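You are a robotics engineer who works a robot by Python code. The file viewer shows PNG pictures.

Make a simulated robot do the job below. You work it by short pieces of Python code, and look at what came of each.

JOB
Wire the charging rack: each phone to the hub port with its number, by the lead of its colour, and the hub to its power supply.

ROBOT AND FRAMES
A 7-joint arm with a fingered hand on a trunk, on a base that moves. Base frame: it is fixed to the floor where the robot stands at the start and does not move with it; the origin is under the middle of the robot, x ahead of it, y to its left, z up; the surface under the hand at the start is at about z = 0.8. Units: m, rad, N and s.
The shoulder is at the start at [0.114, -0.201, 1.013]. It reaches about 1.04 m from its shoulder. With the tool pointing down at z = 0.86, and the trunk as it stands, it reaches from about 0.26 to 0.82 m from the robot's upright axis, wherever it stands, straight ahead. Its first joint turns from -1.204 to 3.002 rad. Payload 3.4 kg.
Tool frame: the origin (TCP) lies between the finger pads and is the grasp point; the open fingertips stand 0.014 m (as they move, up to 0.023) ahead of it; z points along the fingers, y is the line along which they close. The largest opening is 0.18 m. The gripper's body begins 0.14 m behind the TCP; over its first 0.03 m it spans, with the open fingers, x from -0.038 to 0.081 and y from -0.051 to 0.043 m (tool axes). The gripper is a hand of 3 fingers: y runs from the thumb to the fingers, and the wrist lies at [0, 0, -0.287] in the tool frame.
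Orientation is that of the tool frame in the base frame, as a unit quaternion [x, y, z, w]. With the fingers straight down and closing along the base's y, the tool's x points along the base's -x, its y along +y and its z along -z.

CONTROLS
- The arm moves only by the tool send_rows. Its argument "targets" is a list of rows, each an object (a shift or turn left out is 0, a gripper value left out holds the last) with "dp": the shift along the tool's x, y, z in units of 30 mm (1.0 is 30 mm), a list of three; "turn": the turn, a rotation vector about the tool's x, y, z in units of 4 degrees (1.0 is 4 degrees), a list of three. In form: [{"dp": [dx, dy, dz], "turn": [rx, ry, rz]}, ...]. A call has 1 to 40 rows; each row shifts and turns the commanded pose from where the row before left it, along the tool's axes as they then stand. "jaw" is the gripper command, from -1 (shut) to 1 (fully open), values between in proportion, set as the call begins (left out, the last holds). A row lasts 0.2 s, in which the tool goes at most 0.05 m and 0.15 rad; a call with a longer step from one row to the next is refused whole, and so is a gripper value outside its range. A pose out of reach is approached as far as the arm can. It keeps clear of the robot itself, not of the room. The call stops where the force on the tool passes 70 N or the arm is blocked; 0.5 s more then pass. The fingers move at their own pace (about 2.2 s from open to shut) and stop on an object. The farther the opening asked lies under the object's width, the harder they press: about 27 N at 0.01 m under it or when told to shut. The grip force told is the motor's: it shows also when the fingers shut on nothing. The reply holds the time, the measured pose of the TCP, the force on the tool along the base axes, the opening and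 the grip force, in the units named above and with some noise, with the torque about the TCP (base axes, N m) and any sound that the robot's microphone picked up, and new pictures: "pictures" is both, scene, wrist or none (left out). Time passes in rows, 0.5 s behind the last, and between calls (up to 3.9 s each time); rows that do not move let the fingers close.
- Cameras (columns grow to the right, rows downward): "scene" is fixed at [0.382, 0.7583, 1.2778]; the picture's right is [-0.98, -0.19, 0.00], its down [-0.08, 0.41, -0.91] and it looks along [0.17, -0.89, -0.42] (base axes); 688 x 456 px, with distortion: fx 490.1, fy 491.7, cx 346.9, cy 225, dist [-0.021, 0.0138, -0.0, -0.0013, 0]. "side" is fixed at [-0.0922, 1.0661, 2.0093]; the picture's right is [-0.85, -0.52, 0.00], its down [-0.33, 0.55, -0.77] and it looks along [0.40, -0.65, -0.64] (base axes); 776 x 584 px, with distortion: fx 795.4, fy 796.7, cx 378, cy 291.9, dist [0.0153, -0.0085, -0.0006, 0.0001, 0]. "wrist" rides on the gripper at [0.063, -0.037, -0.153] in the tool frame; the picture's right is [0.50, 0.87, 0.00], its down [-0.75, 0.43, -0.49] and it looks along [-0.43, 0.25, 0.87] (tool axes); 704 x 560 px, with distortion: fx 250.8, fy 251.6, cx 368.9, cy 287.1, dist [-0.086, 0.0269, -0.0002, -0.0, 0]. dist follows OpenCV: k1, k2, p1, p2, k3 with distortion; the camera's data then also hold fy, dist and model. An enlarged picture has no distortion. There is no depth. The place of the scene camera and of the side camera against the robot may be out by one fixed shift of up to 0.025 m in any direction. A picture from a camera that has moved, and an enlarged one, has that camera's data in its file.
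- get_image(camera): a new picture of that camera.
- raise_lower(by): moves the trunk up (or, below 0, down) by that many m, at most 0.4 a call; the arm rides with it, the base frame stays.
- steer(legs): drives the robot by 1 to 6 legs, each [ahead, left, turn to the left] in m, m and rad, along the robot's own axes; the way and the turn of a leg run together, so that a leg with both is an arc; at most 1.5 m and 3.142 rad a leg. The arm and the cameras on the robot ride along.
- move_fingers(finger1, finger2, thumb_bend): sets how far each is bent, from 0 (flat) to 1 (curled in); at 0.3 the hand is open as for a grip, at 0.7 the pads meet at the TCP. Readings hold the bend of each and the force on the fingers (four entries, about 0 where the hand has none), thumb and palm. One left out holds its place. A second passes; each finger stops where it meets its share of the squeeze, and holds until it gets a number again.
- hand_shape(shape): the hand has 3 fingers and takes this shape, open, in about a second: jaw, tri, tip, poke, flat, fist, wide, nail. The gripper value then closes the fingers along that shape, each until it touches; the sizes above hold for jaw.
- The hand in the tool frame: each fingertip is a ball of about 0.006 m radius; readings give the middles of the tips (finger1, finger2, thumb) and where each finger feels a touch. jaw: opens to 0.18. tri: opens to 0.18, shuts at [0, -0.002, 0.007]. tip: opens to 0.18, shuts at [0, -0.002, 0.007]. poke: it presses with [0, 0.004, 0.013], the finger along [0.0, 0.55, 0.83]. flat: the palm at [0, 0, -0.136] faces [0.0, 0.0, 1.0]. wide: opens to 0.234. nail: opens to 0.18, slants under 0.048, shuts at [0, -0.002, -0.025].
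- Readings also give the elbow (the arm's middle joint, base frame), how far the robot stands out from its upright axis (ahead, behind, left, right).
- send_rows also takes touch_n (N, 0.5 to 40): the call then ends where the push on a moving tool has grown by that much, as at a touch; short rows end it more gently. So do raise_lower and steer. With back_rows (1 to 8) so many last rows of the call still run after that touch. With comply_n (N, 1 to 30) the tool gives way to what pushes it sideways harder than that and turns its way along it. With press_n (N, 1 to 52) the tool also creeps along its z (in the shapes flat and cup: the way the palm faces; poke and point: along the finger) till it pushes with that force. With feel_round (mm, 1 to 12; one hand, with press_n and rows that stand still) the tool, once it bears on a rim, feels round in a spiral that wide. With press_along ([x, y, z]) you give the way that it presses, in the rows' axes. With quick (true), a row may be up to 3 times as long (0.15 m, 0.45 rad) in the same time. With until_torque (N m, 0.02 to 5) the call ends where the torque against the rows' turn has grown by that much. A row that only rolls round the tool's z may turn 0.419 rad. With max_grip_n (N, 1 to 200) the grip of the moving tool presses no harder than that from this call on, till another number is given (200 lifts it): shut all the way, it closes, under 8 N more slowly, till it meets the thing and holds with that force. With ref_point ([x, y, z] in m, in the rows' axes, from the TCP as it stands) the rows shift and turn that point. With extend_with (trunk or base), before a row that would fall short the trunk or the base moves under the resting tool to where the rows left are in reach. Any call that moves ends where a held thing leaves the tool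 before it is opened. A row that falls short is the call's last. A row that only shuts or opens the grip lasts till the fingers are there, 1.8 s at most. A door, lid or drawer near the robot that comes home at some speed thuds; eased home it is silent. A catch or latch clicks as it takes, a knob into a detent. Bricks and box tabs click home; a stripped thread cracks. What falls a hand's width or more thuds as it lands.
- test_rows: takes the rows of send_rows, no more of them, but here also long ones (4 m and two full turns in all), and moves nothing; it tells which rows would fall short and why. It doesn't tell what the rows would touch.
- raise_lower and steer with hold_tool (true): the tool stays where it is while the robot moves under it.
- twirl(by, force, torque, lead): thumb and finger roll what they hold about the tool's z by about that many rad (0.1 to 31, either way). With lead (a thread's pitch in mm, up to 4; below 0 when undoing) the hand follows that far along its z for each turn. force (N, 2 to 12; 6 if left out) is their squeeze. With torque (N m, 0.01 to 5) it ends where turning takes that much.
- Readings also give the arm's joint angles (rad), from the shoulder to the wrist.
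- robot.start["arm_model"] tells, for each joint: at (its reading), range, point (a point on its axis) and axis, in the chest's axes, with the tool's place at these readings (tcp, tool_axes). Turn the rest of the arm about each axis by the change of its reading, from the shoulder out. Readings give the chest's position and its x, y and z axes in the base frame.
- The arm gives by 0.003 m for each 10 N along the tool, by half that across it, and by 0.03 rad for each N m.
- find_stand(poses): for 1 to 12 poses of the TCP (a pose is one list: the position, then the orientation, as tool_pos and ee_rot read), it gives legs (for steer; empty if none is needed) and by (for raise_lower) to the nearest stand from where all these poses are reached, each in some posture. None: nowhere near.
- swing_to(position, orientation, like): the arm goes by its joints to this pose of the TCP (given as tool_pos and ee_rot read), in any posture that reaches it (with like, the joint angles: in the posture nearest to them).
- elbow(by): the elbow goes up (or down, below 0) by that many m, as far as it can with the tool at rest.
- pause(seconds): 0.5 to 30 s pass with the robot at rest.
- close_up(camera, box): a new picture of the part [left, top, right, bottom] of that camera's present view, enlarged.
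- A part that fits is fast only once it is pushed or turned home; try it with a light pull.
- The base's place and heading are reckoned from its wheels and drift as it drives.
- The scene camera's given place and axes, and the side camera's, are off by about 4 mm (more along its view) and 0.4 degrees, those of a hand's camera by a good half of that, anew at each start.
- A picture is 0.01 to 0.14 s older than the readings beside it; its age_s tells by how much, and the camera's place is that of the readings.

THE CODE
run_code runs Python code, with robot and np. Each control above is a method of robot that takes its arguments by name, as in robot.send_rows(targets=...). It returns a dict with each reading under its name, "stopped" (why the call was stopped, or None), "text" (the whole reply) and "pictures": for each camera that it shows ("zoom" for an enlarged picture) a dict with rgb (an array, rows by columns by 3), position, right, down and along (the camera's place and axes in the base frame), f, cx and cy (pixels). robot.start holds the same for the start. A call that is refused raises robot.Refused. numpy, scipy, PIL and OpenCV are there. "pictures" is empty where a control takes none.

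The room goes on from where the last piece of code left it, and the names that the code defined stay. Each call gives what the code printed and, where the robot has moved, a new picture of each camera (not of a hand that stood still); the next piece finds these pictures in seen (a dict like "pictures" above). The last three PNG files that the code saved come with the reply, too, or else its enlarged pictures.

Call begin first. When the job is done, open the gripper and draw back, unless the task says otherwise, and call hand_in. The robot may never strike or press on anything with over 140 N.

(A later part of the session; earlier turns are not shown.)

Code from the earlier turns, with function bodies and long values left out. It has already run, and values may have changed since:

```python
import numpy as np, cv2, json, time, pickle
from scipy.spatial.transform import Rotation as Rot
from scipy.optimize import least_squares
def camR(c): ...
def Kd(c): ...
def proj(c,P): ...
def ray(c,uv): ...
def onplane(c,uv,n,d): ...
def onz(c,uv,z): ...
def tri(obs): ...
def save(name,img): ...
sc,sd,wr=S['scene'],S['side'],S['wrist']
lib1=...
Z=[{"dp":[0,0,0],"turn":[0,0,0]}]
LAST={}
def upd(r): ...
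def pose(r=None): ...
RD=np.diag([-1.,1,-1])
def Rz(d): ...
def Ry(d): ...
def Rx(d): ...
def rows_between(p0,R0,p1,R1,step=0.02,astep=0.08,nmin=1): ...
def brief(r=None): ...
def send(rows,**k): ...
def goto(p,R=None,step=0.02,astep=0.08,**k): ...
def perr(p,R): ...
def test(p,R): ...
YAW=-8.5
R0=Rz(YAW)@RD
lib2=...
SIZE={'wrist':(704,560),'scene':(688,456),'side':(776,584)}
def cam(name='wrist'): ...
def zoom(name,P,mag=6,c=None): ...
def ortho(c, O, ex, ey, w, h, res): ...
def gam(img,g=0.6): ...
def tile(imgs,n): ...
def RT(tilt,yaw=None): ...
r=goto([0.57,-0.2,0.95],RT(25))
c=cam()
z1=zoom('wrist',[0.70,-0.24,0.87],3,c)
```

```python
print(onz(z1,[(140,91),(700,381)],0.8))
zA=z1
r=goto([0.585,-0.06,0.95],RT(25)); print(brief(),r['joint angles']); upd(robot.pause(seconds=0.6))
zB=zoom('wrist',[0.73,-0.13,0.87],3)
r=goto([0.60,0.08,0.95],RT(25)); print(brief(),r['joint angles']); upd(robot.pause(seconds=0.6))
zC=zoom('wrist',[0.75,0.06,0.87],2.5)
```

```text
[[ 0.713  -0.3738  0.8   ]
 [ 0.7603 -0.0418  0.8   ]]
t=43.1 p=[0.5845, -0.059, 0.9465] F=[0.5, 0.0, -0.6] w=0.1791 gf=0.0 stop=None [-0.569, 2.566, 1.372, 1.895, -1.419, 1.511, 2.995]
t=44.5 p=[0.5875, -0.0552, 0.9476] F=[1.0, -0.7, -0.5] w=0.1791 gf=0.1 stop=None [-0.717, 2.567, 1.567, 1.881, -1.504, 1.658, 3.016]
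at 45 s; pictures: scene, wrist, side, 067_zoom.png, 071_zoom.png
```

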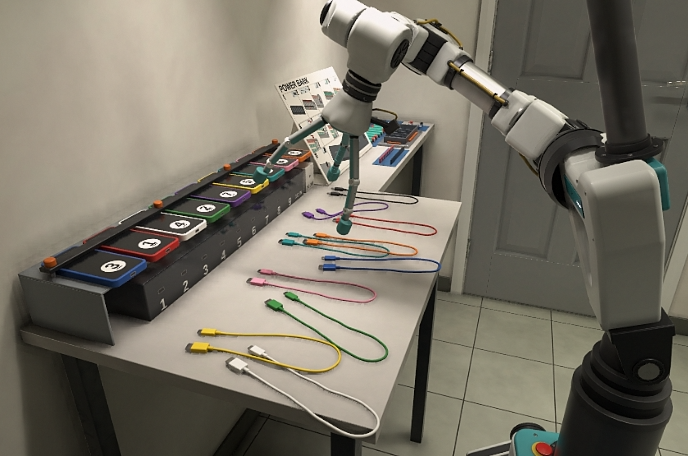

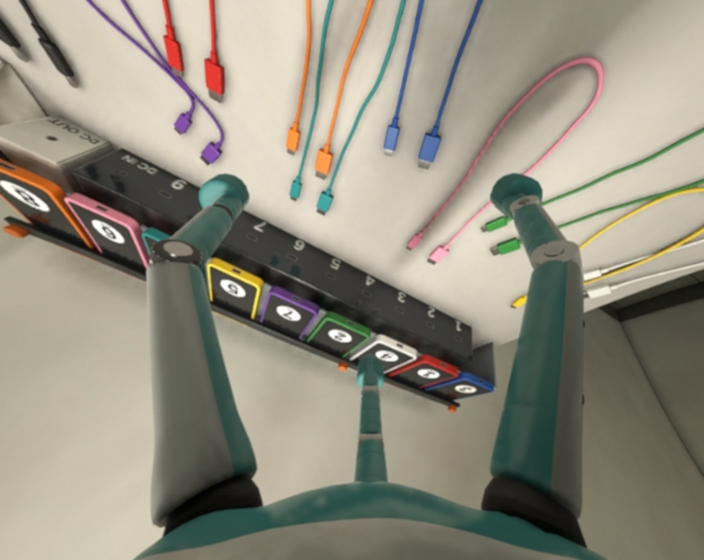

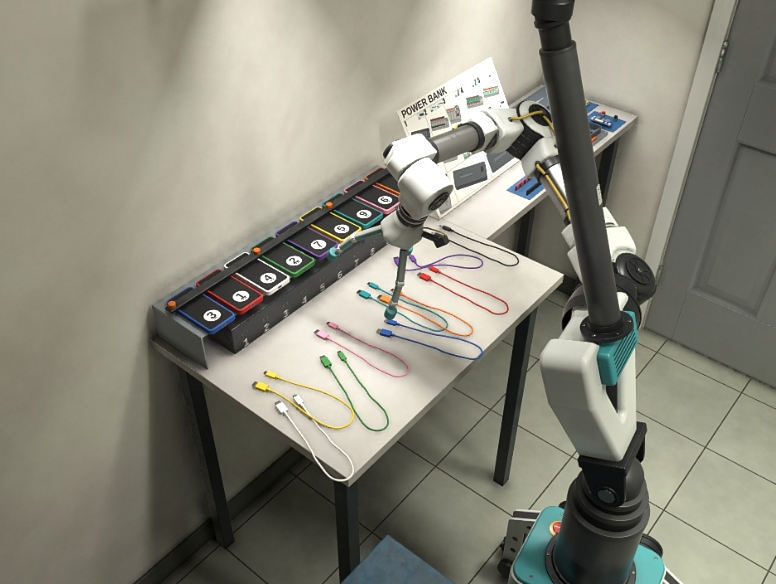

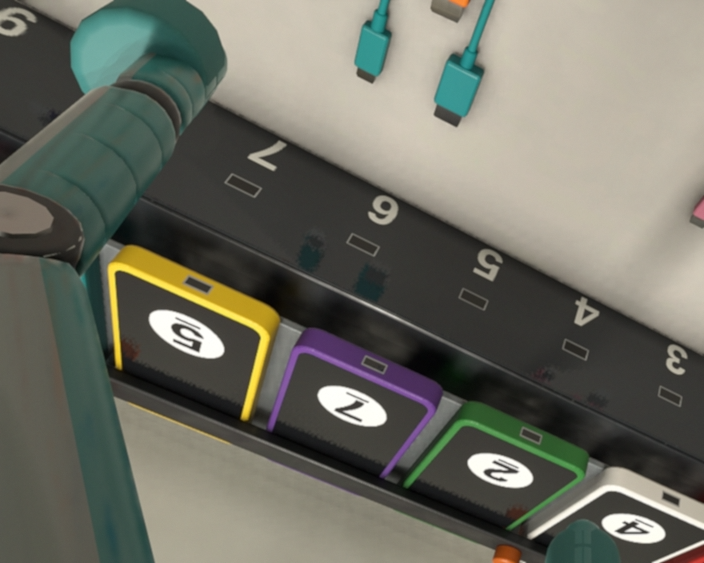

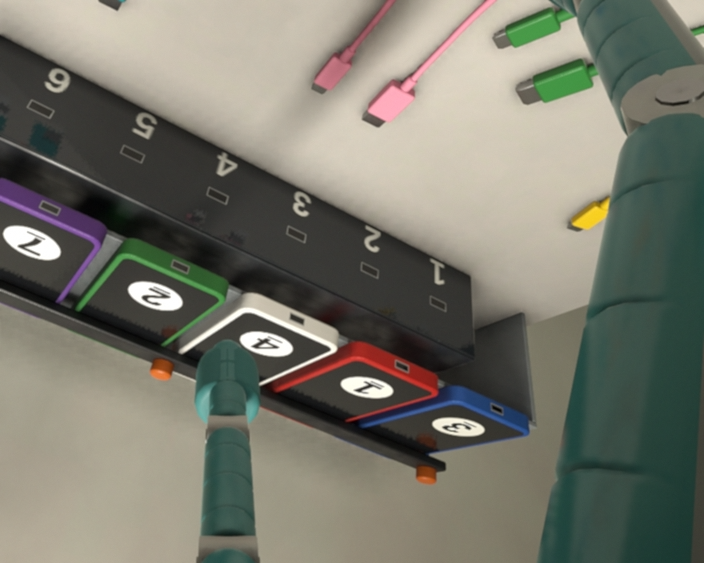

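```python
print(r['text'])
lib3 = r'''
AM=robot.start['arm_model']
Q0=np.array(AM['at']);QR=np.array(AM['range']);PT=np.array(AM['point']);AX=np.array(AM['axis']);AX=AX/np.linalg.norm(AX,axis=1,keepdims=True)
def chest(r=None):
    r=r or LAST
    return np.array(r['chest position']),np.array(r['chest axes']).T
def fk(q,ch=None,pts=False):
    cp,cR=ch or chest()
    R=np.eye(3);t=np.zeros(3);P=[]
    for i in range(7):
        P.append(cp+cR@(R@PT[i]+t))
        Ri=Rot.from_rotvec(AX[i]*(q[i]-Q0[i])).as_matrix()
        t=R@(PT[i]-Ri@PT[i])+t; R=R@Ri
    p=cp+cR@(R@np.array(AM['tcp'])+t); Rt=cR@R@np.array(AM['tool_axes']).T
    return (p,Rt,np.array(P)) if pts else (p,Rt)
def ik(p,R,q0,ch=None,w=0.002):
    mid=QR.mean(1);half=(QR[:,1]-QR[:,0])/2
    def f(q):
        a,B=fk(q,ch)
        return np.r_[a-p,0.3*Rot.from_matrix(B@R.T).as_rotvec(),w*((q-mid)/half)**3]
    s=least_squares(f,np.clip(q0,QR[:,0]+1e-3,QR[:,1]-1e-3),bounds=(QR[:,0],QR[:,1]))
    return s.x,np.linalg.norm(s.fun[:6])
def margin(q): return np.minimum(q-QR[:,0],QR[:,1]-q).min()
'''
open('/workdir/lib3.py','w').write(lib3)
exec(lib3)
print(fk(np.array(LAST['joint angles'])),pose())
rng=np.random.default_rng(0)
for p,R in (([0.72,-0.1,0.85],RT(10)),([0.78,0.2,0.91],RT(10)),([0.69,-0.43,0.91],RT(10)),([0.62,0.27,0.81],RT(10,-30))):
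    sols=[]
    for i in range(25):
        q,e=ik(np.array(p),R,rng.uniform(QR[:,0],QR[:,1]))
        if e<0.002 and not any(np.abs(q-s).max()<0.2 for s in sols): sols.append(q)
    print(p)
    for q in sols: print('  ',np.round(q,2),round(margin(q),2),'elbow',fk(q,pts=True)[2][3])
for a in [(7,(439,308),(243,185)),(6,(539,357),(363,244)),(5,(632,404),(473,298)),('y',(426,411),(199,285)),('p',(571,477),(374,365))]:
    print(a[0],tri([(zA,a[1]),(zB,a[2])]))
```

```text
t: 44.5
tool_pos: [0.5875, -0.0552, 0.9476]
ee_rot: [0.075, 0.974, -0.018, 0.215]
force: [1.0, -0.7, -0.5]
moment: [0.04, 0.01, 0.0]
grip_width: 0.1791
grasp_force: 0.1
shape: jaw
bend: [0.3, 0.3, 0.31]
finger forces: [0.0, 0.1, 0.0, 0.0, 0.1, 0.0]
fingertips: [[0.0833, 0.0475, 0.0074], [-0.0836, 0.0478, 0.0084], [-0.0002, -0.0966, 0.0071]]
joint angles: [-0.717, 2.567, 1.567, 1.881, -1.504, 1.658, 3.016]
elbow: [0.4084, -0.3817, 1.179]
out of reach, approached as far as the arm can: row 1 (row 1: joint 2, 7 at its end (1 is at the shoulder); short by 0.013 m and 0.0 rad)
joints allow a turn about the tool's z of: [0.0, -5.934]
trunk travel left (down, up): [-0.125, 0.417]
robot x, y, heading: [0.0004, -0.0013, -0.002]
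stands out: [0.682, 0.256, 0.239, 0.451]
chest position: [0.1021, -0.0039, 1.0154]
chest axes: [[0.9442, 0.001, -0.3292], [0.0001, 1.0, 0.0032], [0.3292, -0.0031, 0.9442]]
(array([ 0.5834, -0.0517,  0.9529]), array([[-0.8944,  0.1556,  0.4194],
       [ 0.1389,  0.9878, -0.0702],
       [-0.4252, -0.0046, -0.9052]])) (array([ 0.5875, -0.0557,  0.9477]), array([[-0.8964,  0.1537,  0.4158],
       [ 0.1382,  0.9881, -0.0673],
       [-0.4212, -0.0028, -0.907 ]]))
[0.72, -0.1, 0.85]
   [ 2.22  0.54 -1.74  1.35 -1.44  1.53  2.52] 0.48 elbow [ 0.4484 -0.3713  1.1137]
   [ 2.2   0.57 -1.67  1.76  1.66 -1.55 -0.25] 0.46 elbow [ 0.4445 -0.3826  1.1068]
   [-0.96  2.57  1.5   1.76  1.64 -1.57 -0.25] 0.0 elbow [ 0.4459 -0.3835  1.1002]
[0.78, 0.2, 0.91]
[0.69, -0.43, 0.91]
   [ 2.52 -0.29  1.9   1.65  1.15  1.34  0.47] 0.11 elbow [ 0.4321 -0.1205  1.2193]
   [ 2.26  1.11 -1.58  1.67  1.65 -1.73 -0.85] 0.28 elbow [ 0.3069 -0.5303  1.0792]
   [ 2.28  1.07 -1.63  1.26 -1.54  1.72  1.91] 0.29 elbow [ 0.3155 -0.5237  1.0858]
   [-0.36  2.16  0.81  1.66  1.91 -1.42 -0.92] 0.41 elbow [ 0.2828 -0.5081  1.1757]
   [-0.34  2.22  0.6   1.29 -1.09  1.38  1.83] 0.35 elbow [ 0.2911 -0.4973  1.1865]
[0.62, 0.27, 0.81]
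   [ 2.15 -0.3  -1.64  1.25  1.68 -1.59  0.49] 0.1 elbow [ 0.4658 -0.0567  1.0947]
7 (array([ 0.7382, -0.2027,  0.8367]), [array([ 0.2, -0.7]), array([-0.4,  0.7])])
6 (array([ 0.7483, -0.1436,  0.8354]), [array([ 0.1, -0.4]), array([-0.3,  0.4])])
5 (array([ 0.7569, -0.0841,  0.8356]), [array([ 0.3, -0.8]), array([-0.4,  0.8])])
y (array([ 0.7401, -0.1925,  0.8945]), [array([ 0.1, -0.4]), array([-0.3,  0.3])])
p (array([ 0.7518, -0.1136,  0.8946]), [array([-0.1,  0.1]), array([-0. , -0.2])])
at 45 s; pictures: none, as the robot has not moved
```

```python
def goto(p,R=None,step=0.02,astep=0.08,**k):
    p0,R0=pose()
    R=R0 if R is None else R
    r=send(rows_between(p0,R0,np.array(p,float),R,step,astep),**k)
    if r['stopped']: print('STOPPED:',r['stopped'])
    for l in r['text'].split('\n'):
        if 'out of reach' in l or 'sound' in l or 'heard' in l: print('!!',l)
    return r
goto([0.56,-0.2,1.0],RT(15)); print(brief(),LAST['joint angles'])
goto([0.46,-0.25,1.12],RT(10)); print(brief(),LAST['joint angles'])
pT=np.array([0.46,-0.15,1.1]);RTt=RT(10)
q,e=ik(pT,RTt,np.array([2.2,0.57,-1.67,1.76,1.66,-1.55,-0.25])); print(q,e,fk(q,pts=True)[2])
```

```text
t=47.2 p=[0.5592, -0.2006, 1.0022] F=[-0.3, -0.3, -0.4] w=0.1791 gf=0.0 stop=None [-0.524, 2.236, 1.41, 1.82, -1.272, 1.731, 2.621]
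t=49.6 p=[0.461, -0.2495, 1.121] F=[0.1, 0.1, -0.5] w=0.1791 gf=0.0 stop=None [0.124, 2.255, 0.902, 1.728, -0.888, 1.829, 2.388]
[ 2.6797  0.8017 -1.2977  2.0714  2.3249 -1.9547  0.0493] 1.8025402579010836e-05 [[ 0.1168 -0.1275  1.0094]
 [ 0.1168 -0.2024  1.0094]
 [ 0.1739 -0.2853  1.0657]
 [ 0.317  -0.4575  1.2189]
 [ 0.3388 -0.3614  1.2841]
 [ 0.4107 -0.1427  1.3828]
 [ 0.4201 -0.144   1.3287]]
at 50 s; pictures: scene, wrist, side
```

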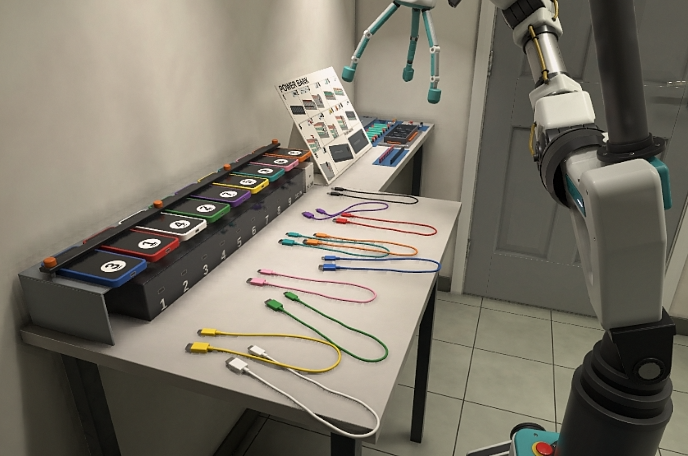

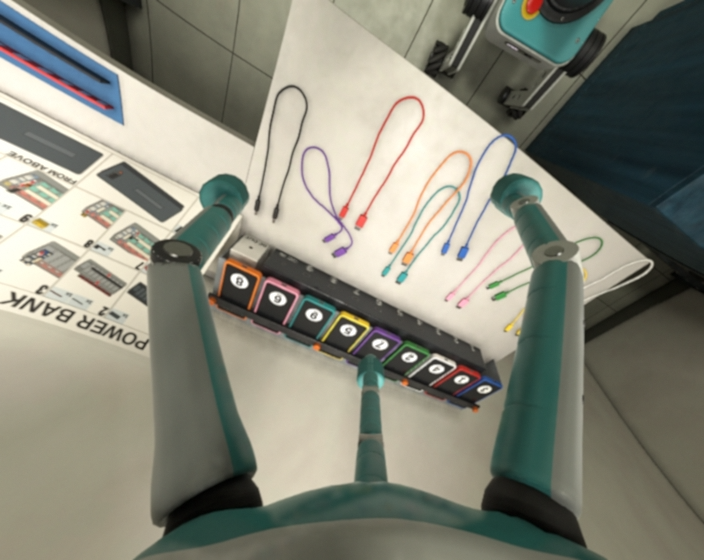

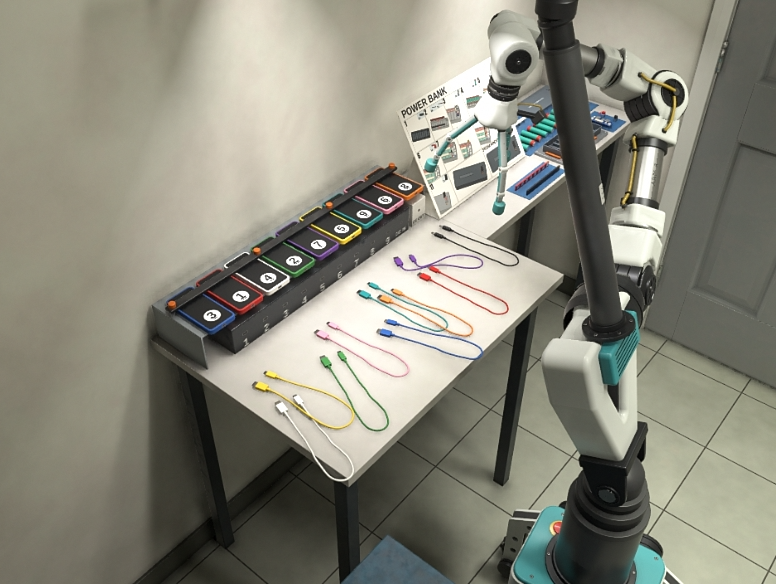

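```python
r=upd(robot.raise_lower(by=0.2)); print(r['text'])
```

```text
t: 52.8
tool_pos: [0.4586, -0.2498, 1.3193]
ee_rot: [0.075, 0.993, -0.007, 0.089]
force: [-0.6, 0.0, -0.5]
moment: [0.01, 0.01, -0.02]
grip_width: 0.1791
grasp_force: 0.0
shape: jaw
bend: [0.3, 0.3, 0.31]
finger forces: [0.1, 0.1, 0.1, 0.1, 0.1, 0.0]
fingertips: [[0.0833, 0.0475, 0.0074], [-0.0836, 0.0478, 0.0084], [-0.0002, -0.0966, 0.0071]]
joint angles: [-0.026, 2.569, 0.403, 1.581, -0.653, 1.541, 2.063]
elbow: [0.0953, -0.399, 1.5399]
trunk travel left (down, up): [-0.321, 0.222]
robot x, y, heading: [0.0005, -0.0013, -0.002]
stands out: [0.559, 0.256, 0.239, 0.488]
chest position: [0.0203, -0.0059, 1.2129]
chest axes: [[0.9983, 0.0003, -0.0584], [-0.0001, 1.0, 0.0044], [0.0584, -0.0044, 0.9983]]
at 53 s; pictures: scene, wrist, side
```

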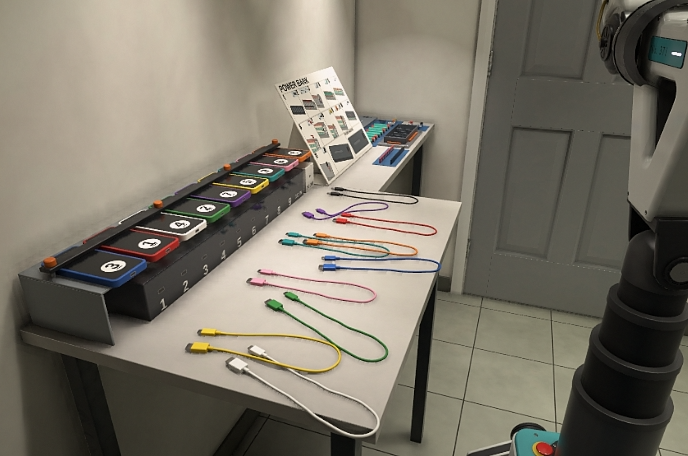

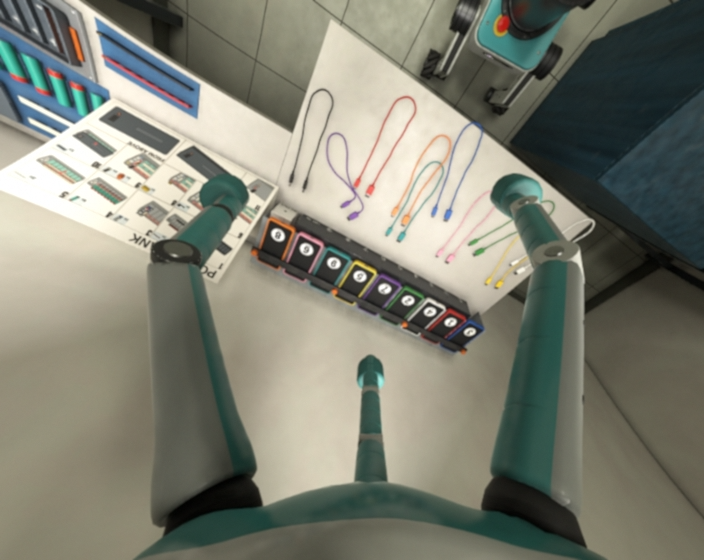

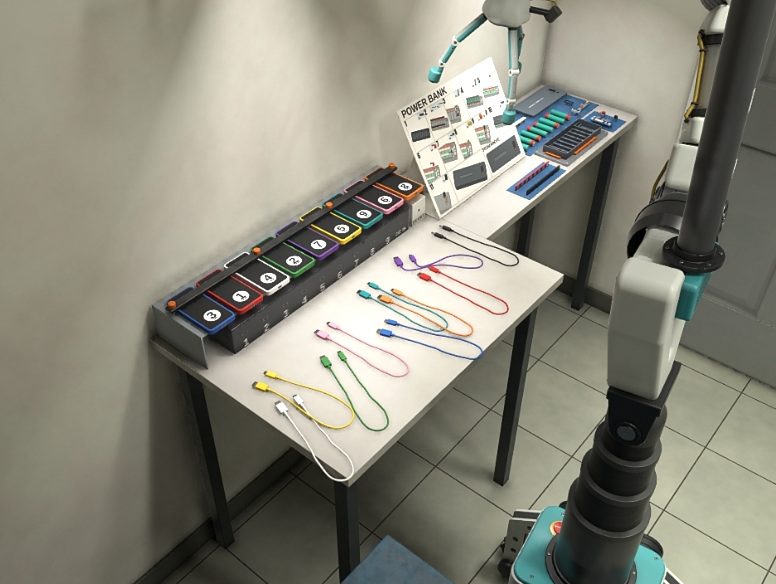

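```python
w=seen['wrist']
print('casters',onz(w,[(428,78),(495,113),(463,12),(548,60)],0.03))
print('box foot',onz(w,[(511,144),(605,35)],0.0))
print('box top corner',tri([(w,(600,180)),(sd,(388,535))]))
print('table',onz(w,[(332,19),(590,222),(277,200)],0.797))
print('table corners side',onz(sd,[(563,274),(349,484),(152,337)],0.797))
print('legs',onz(sd,[(502,483),(224,545),(579,310)],0.0))
print(onz(sc,[(415,441)],0.0))
```

```text
casters [[ 0.2514 -0.1691  0.03  ]
 [ 0.2513  0.1834  0.03  ]
 [ 0.02   -0.1402  0.03  ]
 [ 0.0142  0.2693  0.03  ]]
box foot [[ 0.3286  0.3485  0.    ]
 [-0.1201  0.4297  0.    ]]
box top corner (array([0.3268, 0.3327, 0.7062]), [array([-0.9,  1.9]), array([2.5, 0.9])])
table [[ 0.298  -0.4381  0.797 ]
 [ 0.4164  0.3263  0.797 ]
 [ 0.699  -0.4845  0.797 ]]
table corners side [[ 0.3085 -0.4575  0.797 ]
 [ 0.4181  0.3303  0.797 ]
 [ 1.005   0.2272  0.797 ]]
legs [[ 0.3568 -0.3995  0.    ]
 [ 0.9439  0.2068  0.    ]
 [ 0.4392 -1.2833  0.    ]]
[[ 0.384  -0.3955  0.    ]]
at 53 s; pictures: none, as the robot has not moved
```

```python
pT=np.array([0.45,-0.15,1.2]);RTt=RT(10)
q,e=ik(pT,RTt,np.array([2.2,0.57,-1.67,1.76,1.66,-1.55,-0.25])); print(q,e,fk(q,pts=True)[2])
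try:
    r=upd(robot.swing_to(position=pT.tolist(),orientation=Rot.from_matrix(RTt).as_quat().tolist(),like=q.tolist())); print(r['text'])
except robot.Refused as ex: print('refused',ex)
```

```text
[ 2.3587  0.8331 -1.5936  2.1671  2.0988 -1.705  -0.0669] 9.275231492066745e-06 [[ 0.0365 -0.1279  1.2116]
 [ 0.0364 -0.2028  1.2116]
 [ 0.094  -0.2883  1.2634]
 [ 0.2466 -0.4663  1.3999]
 [ 0.2915 -0.3634  1.4367]
 [ 0.4007 -0.1426  1.4828]
 [ 0.4101 -0.144   1.4287]]
refused it found no way there; nothing moved
at 53 s; pictures: scene, wrist, side
```

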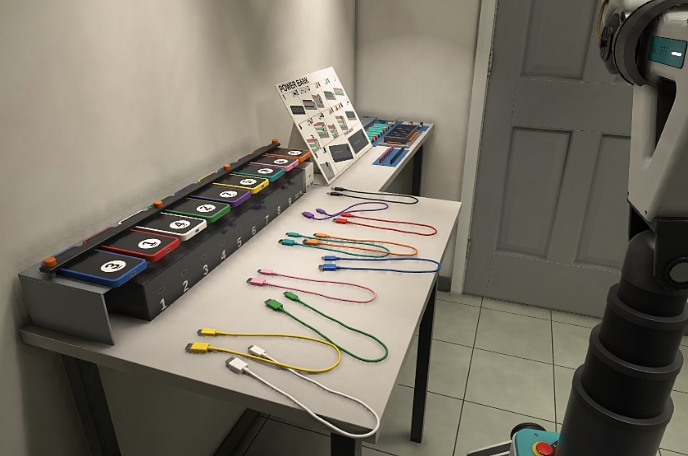

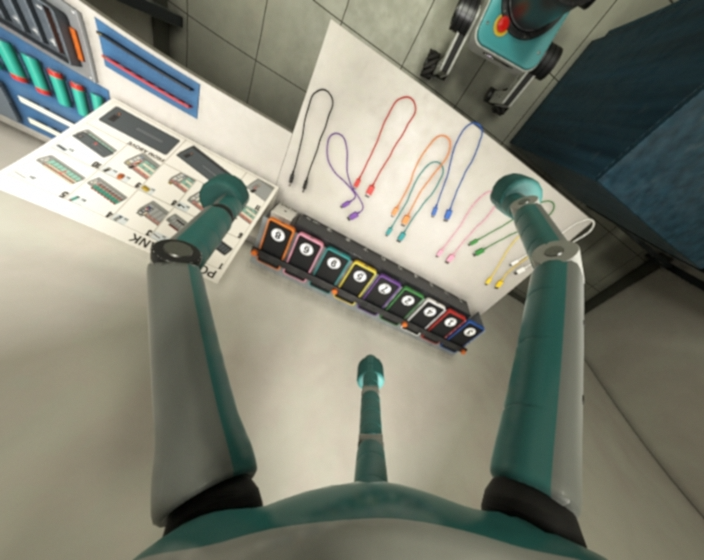

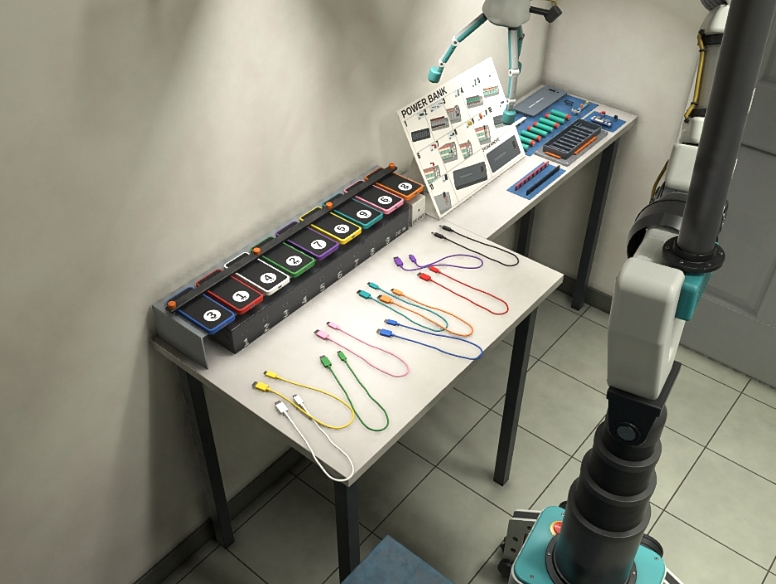

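```python
qa=np.array(LAST['joint angles'])
way=[qa,np.array([0.0,2.0,0.4,1.7,-0.65,0.9,2.0]),np.array([0.15,1.5,0.3,1.8,-0.4,0.3,1.7]),np.array([0.6,1.2,-0.1,1.9,0.6,0.15,0.8]),np.array([1.0,1.0,-0.5,1.9,1.4,-0.3,0.1]),np.array([1.5,0.85,-1.0,2.0,1.8,-1.0,0.0]),np.array([1.9,0.75,-1.4,2.0,1.85,-1.55,-0.05])]
for q in way:
    p,R,P=fk(q,pts=True); print(q,'tcp',p,'z',R[:,2],'elbow',P[3],'wrist',P[5])
```

```text
[-0.026  2.569  0.403  1.581 -0.653  1.541  2.063] tcp [ 0.4563 -0.2462  1.3227] z [ 0.179  -0.0317 -0.9834] elbow [ 0.0923 -0.4009  1.5383] wrist [ 0.405  -0.2371  1.6051]
[ 0.    2.    0.4   1.7  -0.65  0.9   2.  ] tcp [ 0.5724 -0.2668  1.3571] z [ 0.6504  0.5401 -0.5342] elbow [ 0.075  -0.5476  1.381 ] wrist [ 0.3857 -0.422   1.5105]
[ 0.15  1.5   0.3   1.8  -0.4   0.3   1.7 ] tcp [ 0.6071 -0.3897  1.4668] z [0.8431 0.4697 0.2618] elbow [ 0.0683 -0.5873  1.1966] wrist [ 0.365  -0.5247  1.3916]
[ 0.6   1.2  -0.1   1.9   0.6   0.15  0.8 ] tcp [ 0.6271 -0.4046  1.4958] z [0.6903 0.4079 0.5977] elbow [ 0.1372 -0.5603  1.1062] wrist [ 0.4289 -0.5218  1.3241]
[ 1.   1.  -0.5  1.9  1.4 -0.3  0.1] tcp [ 0.7436 -0.2388  1.3768] z [0.7524 0.5956 0.2812] elbow [ 0.2316 -0.5184  1.1049] wrist [ 0.5275 -0.4098  1.296 ]
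[ 1.5   0.85 -1.    2.    1.8  -1.    0.  ] tcp [0.6057 0.0132 1.2071] z [ 0.2692  0.8205 -0.5043] elbow [ 0.3104 -0.4743  1.1943] wrist [ 0.5283 -0.2224  1.3519]
[ 1.9   0.75 -1.4   2.    1.85 -1.55 -0.05] tcp [ 0.5445 -0.0718  1.1181] z [ 0.1237  0.2276 -0.9659] elbow [ 0.3265 -0.4423  1.2988] wrist [ 0.5089 -0.1371  1.3955]
at 53 s; pictures: none, as the robot has not moved
```

```python
def swingq(q):
    p,R=fk(q)
    r=upd(robot.swing_to(position=p.tolist(),orientation=Rot.from_matrix(R).as_quat().tolist(),like=list(map(float,q))))
    print(brief(),r['joint angles'],r['chest position'])
    return r
for q in way[1:]:
    try:
        r=swingq(q)
        if r['stopped'] or np.abs(np.array(r['joint angles'])-q).max()>0.8: print('off plan');break
    except robot.Refused as ex:
        print('refused',ex,q);break
```

```text
t=54.6 p=[0.5726, -0.2669, 1.3574] F=[0.4, 0.1, -0.3] w=0.1791 gf=0.0 stop=None [0.023, 2.023, 0.372, 1.714, -0.632, 0.885, 2.002] [0.0189, -0.0075, 1.2135]
refused it found no way there; nothing moved [ 0.15  1.5   0.3   1.8  -0.4   0.3   1.7 ]
at 55 s; pictures: scene, wrist, side
```

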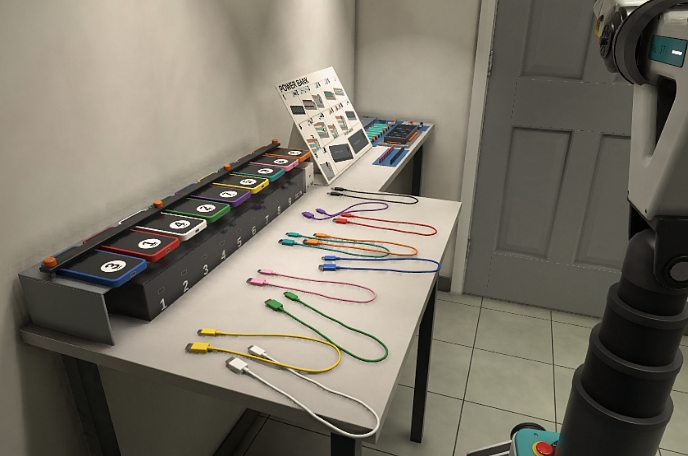

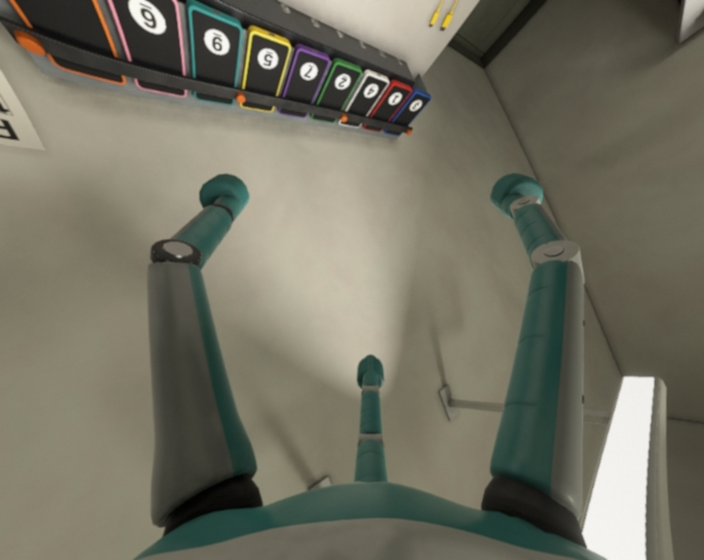

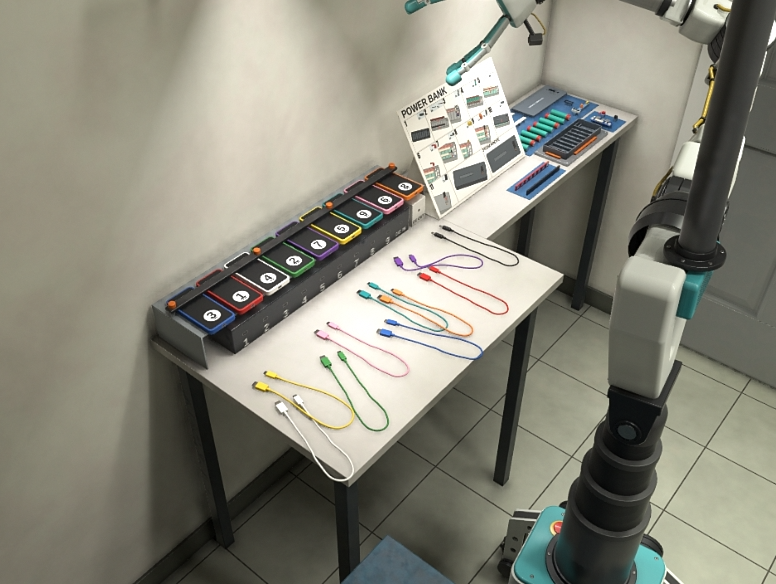

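```python
w=seen['wrist']
n=Rz(YAW)@[1,0,0]
dwall=n@np.array([1.02,0.227,0.8])
print('brackets',onplane(w,[(447,402),(322,483)],n,dwall))
b=onplane(w,[(447,402)],n,dwall)[0]
print('lamp',onz(w,[(610,418),(622,377),(660,378),(585,555)],b[2]))
print(w['position'])
```

```text
brackets [[ 0.9951  0.0604  1.6889]
 [ 0.9399 -0.3092  1.6549]]
lamp [[ 0.6523  0.1141  1.6889]
 [ 0.674   0.2627  1.6889]
 [ 0.6231  0.2695  1.6889]
 [ 0.6083 -0.125   1.6889]]
[ 0.4282 -0.3499  1.3827]
at 55 s; pictures: none, as the robot has not moved
```

```python
qa=np.array(LAST['joint angles'])
way=[qa,np.array([0.0,1.2,-0.1,1.8,-0.5,0.6,2.0]),np.array([0.4,0.9,-0.3,1.8,0.0,0.45,1.4]),np.array([0.6,0.8,-0.4,1.8,1.3,-0.45,0.2]),np.array([1.2,0.85,-0.8,2.05,1.7,-1.0,0.0]),np.array([1.9,0.75,-1.4,2.0,1.85,-1.55,-0.05])]
for a,b in zip(way[:-1],way[1:]):
  for s in (0.33,0.66,1):
    q=a+(b-a)*s
    p,R,P=fk(q,pts=True); print(np.round(q,2),'tcp',p,'z',R[:,2],'elbow',P[3],'wrist',P[5])
```

```text
[ 0.02  1.75  0.22  1.74 -0.59  0.79  2.  ] tcp [ 0.5885 -0.3097  1.2718] z [ 0.6481  0.6454 -0.4043] elbow [ 0.0688 -0.5819  1.2855] wrist [ 0.4024 -0.4951  1.3879]
[ 0.01  1.48  0.06  1.77 -0.54  0.7   2.  ] tcp [ 0.5991 -0.3176  1.1705] z [ 0.6507  0.7142 -0.2578] elbow [ 0.0651 -0.5877  1.1764] wrist [ 0.4123 -0.5228  1.2445]
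[ 0.   1.2 -0.1  1.8 -0.5  0.6  2. ] tcp [ 0.5997 -0.2809  1.0687] z [ 0.6564  0.7469 -0.1062] elbow [ 0.0588 -0.5615  1.067 ] wrist [ 0.4112 -0.4955  1.0991]
[ 0.13  1.1  -0.17  1.8  -0.34  0.55  1.8 ] tcp [ 0.6238 -0.274   1.1281] z [0.6742 0.7314 0.1031] elbow [ 0.0801 -0.5447  1.0351] wrist [ 0.4302 -0.4841  1.0984]
[ 0.26  1.   -0.23  1.8  -0.17  0.5   1.6 ] tcp [ 0.6448 -0.2665  1.1845] z [0.6628 0.6902 0.2905] elbow [ 0.1097 -0.5242  1.0088] wrist [ 0.4545 -0.4647  1.101 ]
[ 0.4   0.9  -0.3   1.8   0.    0.45  1.4 ] tcp [ 0.664  -0.2539  1.2392] z [0.6284 0.6334 0.4516] elbow [ 0.1472 -0.4995  0.9895] wrist [ 0.4836 -0.4358  1.1094]
[ 0.47  0.87 -0.33  1.8   0.43  0.15  1.  ] tcp [ 0.7392 -0.3111  1.2191] z [0.8069 0.4306 0.4042] elbow [ 0.1654 -0.4906  0.9878] wrist [ 0.5075 -0.4347  1.103 ]
[ 0.53  0.83 -0.37  1.8   0.86 -0.14  0.61] tcp [ 0.7881 -0.3053  1.1467] z [0.8959 0.4027 0.1875] elbow [ 0.1841 -0.4813  0.9878] wrist [ 0.5308 -0.4209  1.0929]
[ 0.6   0.8  -0.4   1.8   1.3  -0.45  0.2 ] tcp [ 0.7849 -0.2264  1.0699] z [ 0.8139  0.579  -0.0491] elbow [ 0.2038 -0.4713  0.9898] wrist [ 0.5512 -0.3926  1.084 ]
[ 0.8   0.82 -0.53  1.88  1.43 -0.63  0.13] tcp [ 0.7472 -0.1263  1.1186] z [ 0.6539  0.7442 -0.1363] elbow [ 0.2415 -0.4734  1.0273] wrist [ 0.5594 -0.34    1.1577]
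[ 1.    0.83 -0.66  1.96  1.56 -0.81  0.07] tcp [ 0.6849 -0.0497  1.1465] z [ 0.4681  0.841  -0.2714] elbow [ 0.2707 -0.4757  1.0708] wrist [ 0.5504 -0.2912  1.2244]
[ 1.2   0.85 -0.8   2.05  1.7  -1.    0.  ] tcp [ 0.607  -0.0032  1.1526] z [ 0.2784  0.8474 -0.4521] elbow [ 0.291  -0.4783  1.1197] wrist [ 0.527  -0.2465  1.2825]
[ 1.43  0.82 -1.    2.03  1.75 -1.18 -0.02] tcp [0.5778 0.0048 1.1313] z [ 0.1815  0.7232 -0.6664] elbow [ 0.3158 -0.4667  1.1737] wrist [ 0.5257 -0.2029  1.3227]
[ 1.66  0.78 -1.2   2.02  1.8  -1.36 -0.03] tcp [ 0.5568 -0.0193  1.1167] z [ 0.1335  0.5127 -0.8482] elbow [ 0.3276 -0.4553  1.2339] wrist [ 0.5185 -0.1665  1.3603]
[ 1.9   0.75 -1.4   2.    1.85 -1.55 -0.05] tcp [ 0.5431 -0.0732  1.1191] z [ 0.1246  0.2295 -0.9653] elbow [ 0.3249 -0.444   1.2988] wrist [ 0.5073 -0.1391  1.3963]
at 55 s; pictures: none, as the robot has not moved
```

```python
send(Z*3,jaw=-0.6)
way=[np.array([0.05,1.2,-0.05,1.85,-0.5,0.6,2.0]),np.array([0.45,0.9,-0.3,1.9,0.0,0.45,1.4]),np.array([0.7,0.8,-0.4,1.95,1.3,-0.45,0.2]),np.array([1.2,0.85,-0.8,2.05,1.7,-1.0,0.0]),np.array([1.9,0.75,-1.4,2.0,1.85,-1.55,-0.05])]
for q in way:
    try:
        r=swingq(q)
        if r['stopped'] or np.abs(np.array(r['joint angles'])-q).max()>0.8: print('off plan');break
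    except robot.Refused as ex:
        print('refused',ex,q);break
```

```text
t=59.4 p=[0.5928, -0.266, 1.1335] F=[0.2, -0.2, -0.3] w=0.0344 gf=0.1 stop=None [-0.22, 1.503, -0.016, 2.016, 0.241, 0.459, 1.374] [0.0197, -0.0082, 1.2111]
t=61.8 p=[0.6225, -0.2166, 1.2946] F=[-0.6, -0.1, -0.1] w=0.0344 gf=0.1 stop=None [-0.887, 1.878, 0.627, 2.1, 1.381, 0.93, 0.377] [0.0195, -0.0063, 1.2145]
off plan
at 62 s; pictures: scene, wrist, side
```

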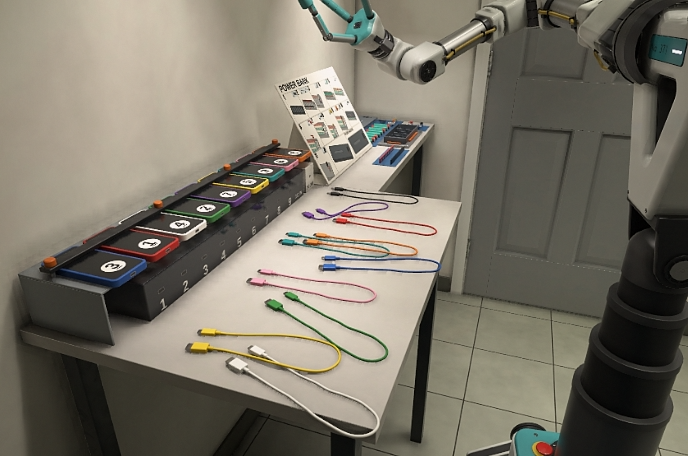

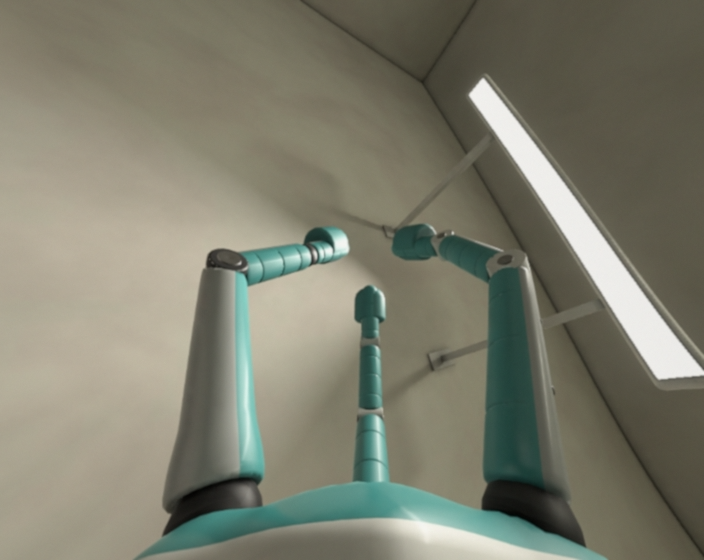

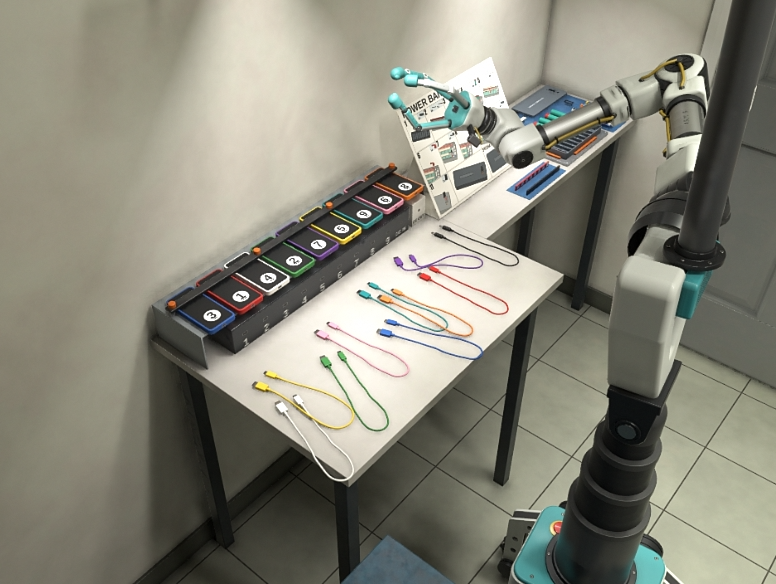

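```python
print(LAST['text'])
r=upd(robot.elbow(by=-0.2)); print(r['text'])
```

```text
t: 61.8
tool_pos: [0.6225, -0.2166, 1.2946]
ee_rot: [0.202, 0.45, 0.847, 0.2]
force: [-0.6, -0.1, -0.1]
moment: [-0.01, 0.03, 0.0]
grip_width: 0.0344
grasp_force: 0.1
shape: jaw
bend: [0.62, 0.62, 0.63]
finger forces: [0.0, 0.0, 0.1, 0.1, 0.0, 0.0]
fingertips: [[0.021, 0.012, 0.0072], [-0.0211, 0.0116, 0.0083], [-0.0004, -0.0234, 0.0082]]
joint angles: [-0.887, 1.878, 0.627, 2.1, 1.381, 0.93, 0.377]
elbow: [0.1633, -0.56, 1.2747]
trunk travel left (down, up): [-0.321, 0.222]
robot x, y, heading: [0.0005, -0.0013, -0.002]
stands out: [0.657, 0.256, 0.239, 0.651]
chest position: [0.0195, -0.0063, 1.2145]
chest axes: [[0.9984, 0.0004, -0.0572], [-0.0001, 1.0, 0.0055], [0.0572, -0.0055, 0.9983]]
t: 62.9
tool_pos: [0.6225, -0.2162, 1.2951]
ee_rot: [0.203, 0.45, 0.846, 0.2]
force: [0.3, 0.4, 1.2]
moment: [0.0, 0.02, 0.02]
grip_width: 0.0344
grasp_force: 0.1
shape: jaw
bend: [0.62, 0.62, 0.63]
finger forces: [0.0, 0.0, 0.0, 0.1, 0.1, 0.0]
fingertips: [[0.021, 0.012, 0.0072], [-0.0211, 0.0116, 0.0083], [-0.0004, -0.0234, 0.0082]]
joint angles: [-1.035, 1.827, 0.827, 2.103, 1.339, 0.852, 0.396]
elbow: [0.1542, -0.566, 1.2447]
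out of reach, approached as far as the arm can: row 1
trunk travel left (down, up): [-0.321, 0.222]
robot x, y, heading: [0.0005, -0.0013, -0.002]
stands out: [0.657, 0.256, 0.239, 0.654]
chest position: [0.0197, -0.0061, 1.2113]
chest axes: [[0.9982, 0.0004, -0.06], [0.0, 1.0, 0.0057], [0.06, -0.0057, 0.9982]]
at 63 s; pictures: scene, wrist, side
```

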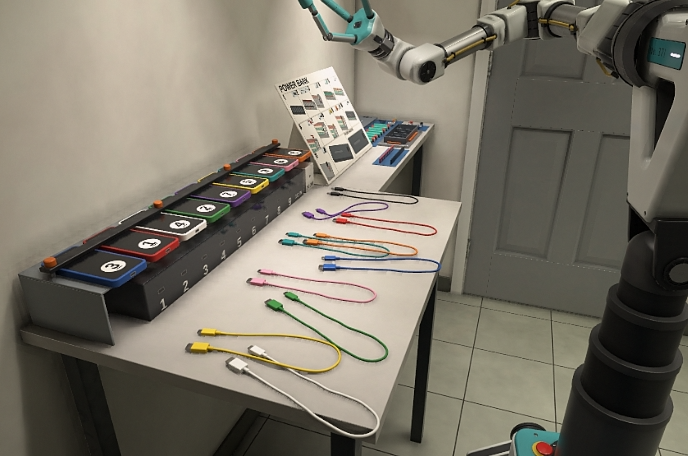

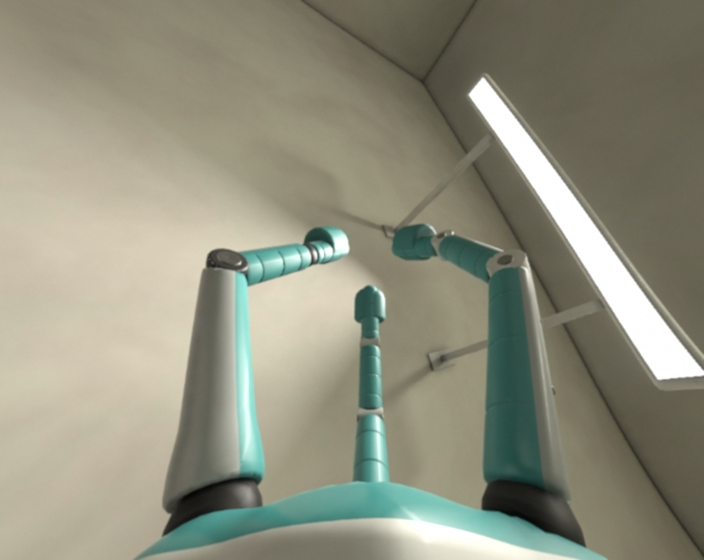

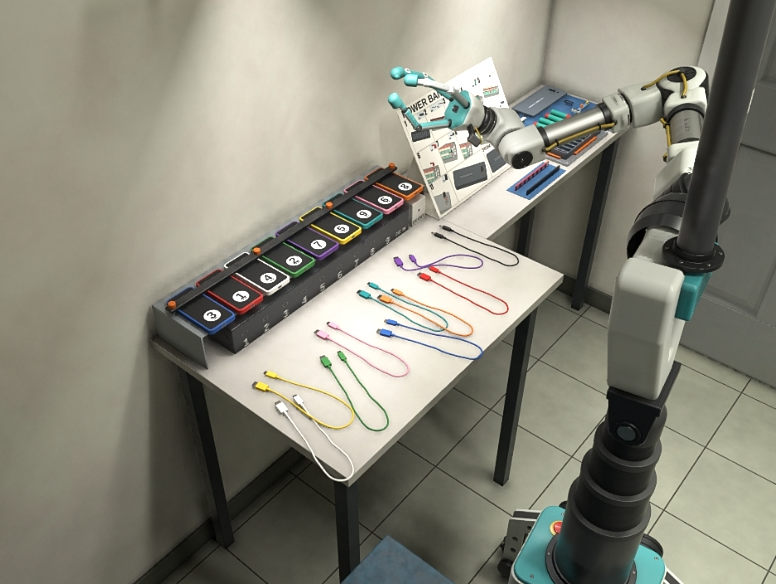

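```python
q=np.array([-0.1,1.3,-0.1,1.9,0.2,0.5,1.4]); p,R,P=fk(q,pts=True); print(p,R[:,2],P[3],P[5])
try:
    r=swingq(q)
    if r['joint angles'][1]<1.57:
        r=upd(robot.elbow(by=-0.15)); print(r['joint angles'],r['elbow'],r['tool_pos'])
except robot.Refused as ex: print(ex)
```

```text
[ 0.6134 -0.3123  1.1237] [0.7113 0.6938 0.1129] [ 0.0504 -0.5727  1.0993] [ 0.4092 -0.5116  1.0912]
t=65.7 p=[0.6136, -0.3126, 1.1229] F=[-0.4, 0.3, -0.6] w=0.0344 gf=0.0 stop=None [-0.131, 1.312, -0.087, 1.927, 0.244, 0.487, 1.353] [0.0183, -0.0077, 1.2139]
[0.086, 0.827, 0.178, 1.728, -0.845, 0.777, 2.215] [0.0735, -0.489, 0.9594] [0.6135, -0.3126, 1.123]
at 67 s; pictures: scene, wrist, side
```

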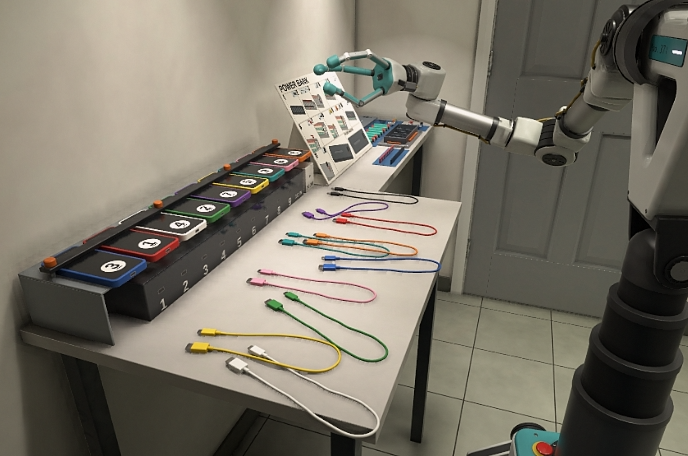

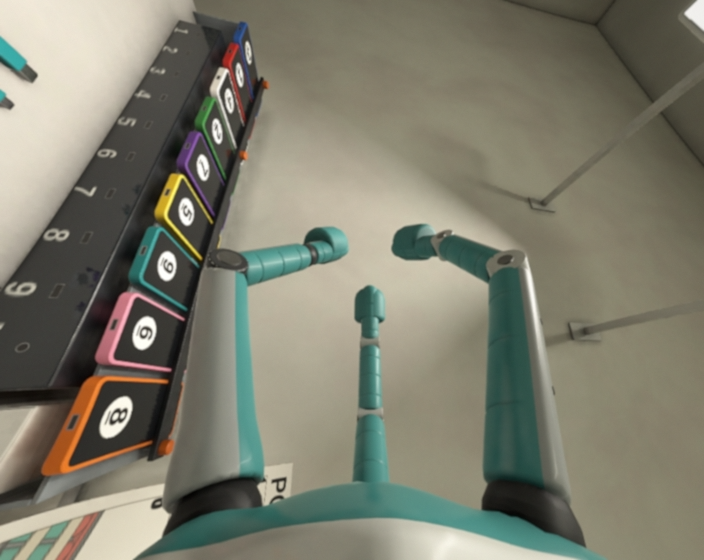

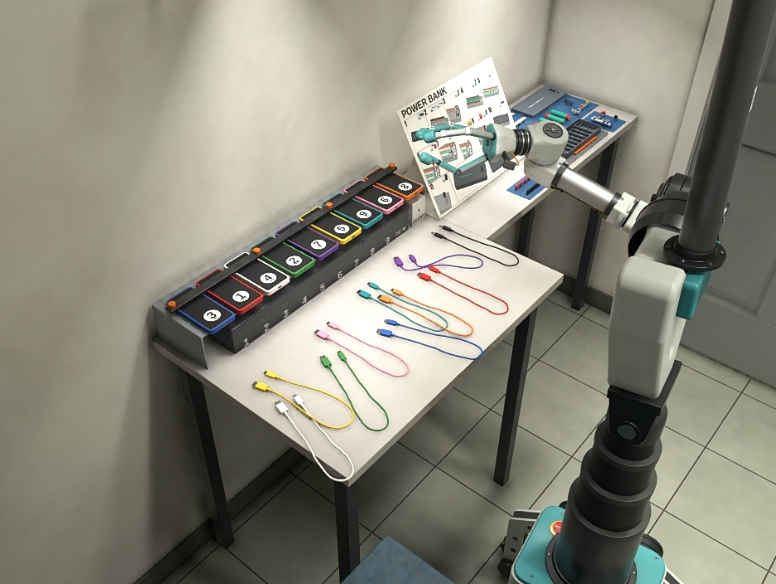

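```python
way=[np.array([0.5,0.7,-0.3,2.05,0.3,0.2,1.1]),np.array([0.65,0.7,-0.5,2.1,1.3,-0.5,0.2]),np.array([1.2,0.75,-0.8,2.1,1.7,-1.0,0.0]),np.array([1.9,0.75,-1.4,2.0,1.85,-1.55,-0.05])]
for q in way:
    p,R,P=fk(q,pts=True); print(p,R[:,2],P[3],P[5])
for q in way:
    try:
        r=swingq(q)
        if r['stopped'] or np.abs(np.array(r['joint angles'])-q).max()>0.8: print('off plan');break
    except robot.Refused as ex:
        print('refused',ex,q);break
```

```text
[ 0.6261 -0.1858  1.3493] [0.5338 0.5319 0.6574] [ 0.1915 -0.4443  0.954 ] [ 0.4728 -0.3385  1.1605]
[ 0.6691 -0.0229  1.1538] [0.5611 0.8251 0.0667] [ 0.2283 -0.4398  0.9759] [ 0.5079 -0.2598  1.1346]
[0.5628 0.0621 1.1658] [ 0.1726  0.8919 -0.4182] [ 0.3142 -0.4495  1.1098] [ 0.5132 -0.194   1.2859]
[ 0.5426 -0.0728  1.1196] [ 0.1251  0.2288 -0.9655] [ 0.3243 -0.4435  1.2995] [ 0.5066 -0.1385  1.3968]
t=71.6 p=[0.6267, -0.1864, 1.3493] F=[0.0, 1.1, 0.5] w=0.0344 gf=0.0 stop=None [-0.757, 2.091, 0.531, 2.197, 1.784, 1.206, 0.225] [0.0202, -0.0061, 1.2125]
off plan
at 72 s; pictures: scene, wrist, side
```

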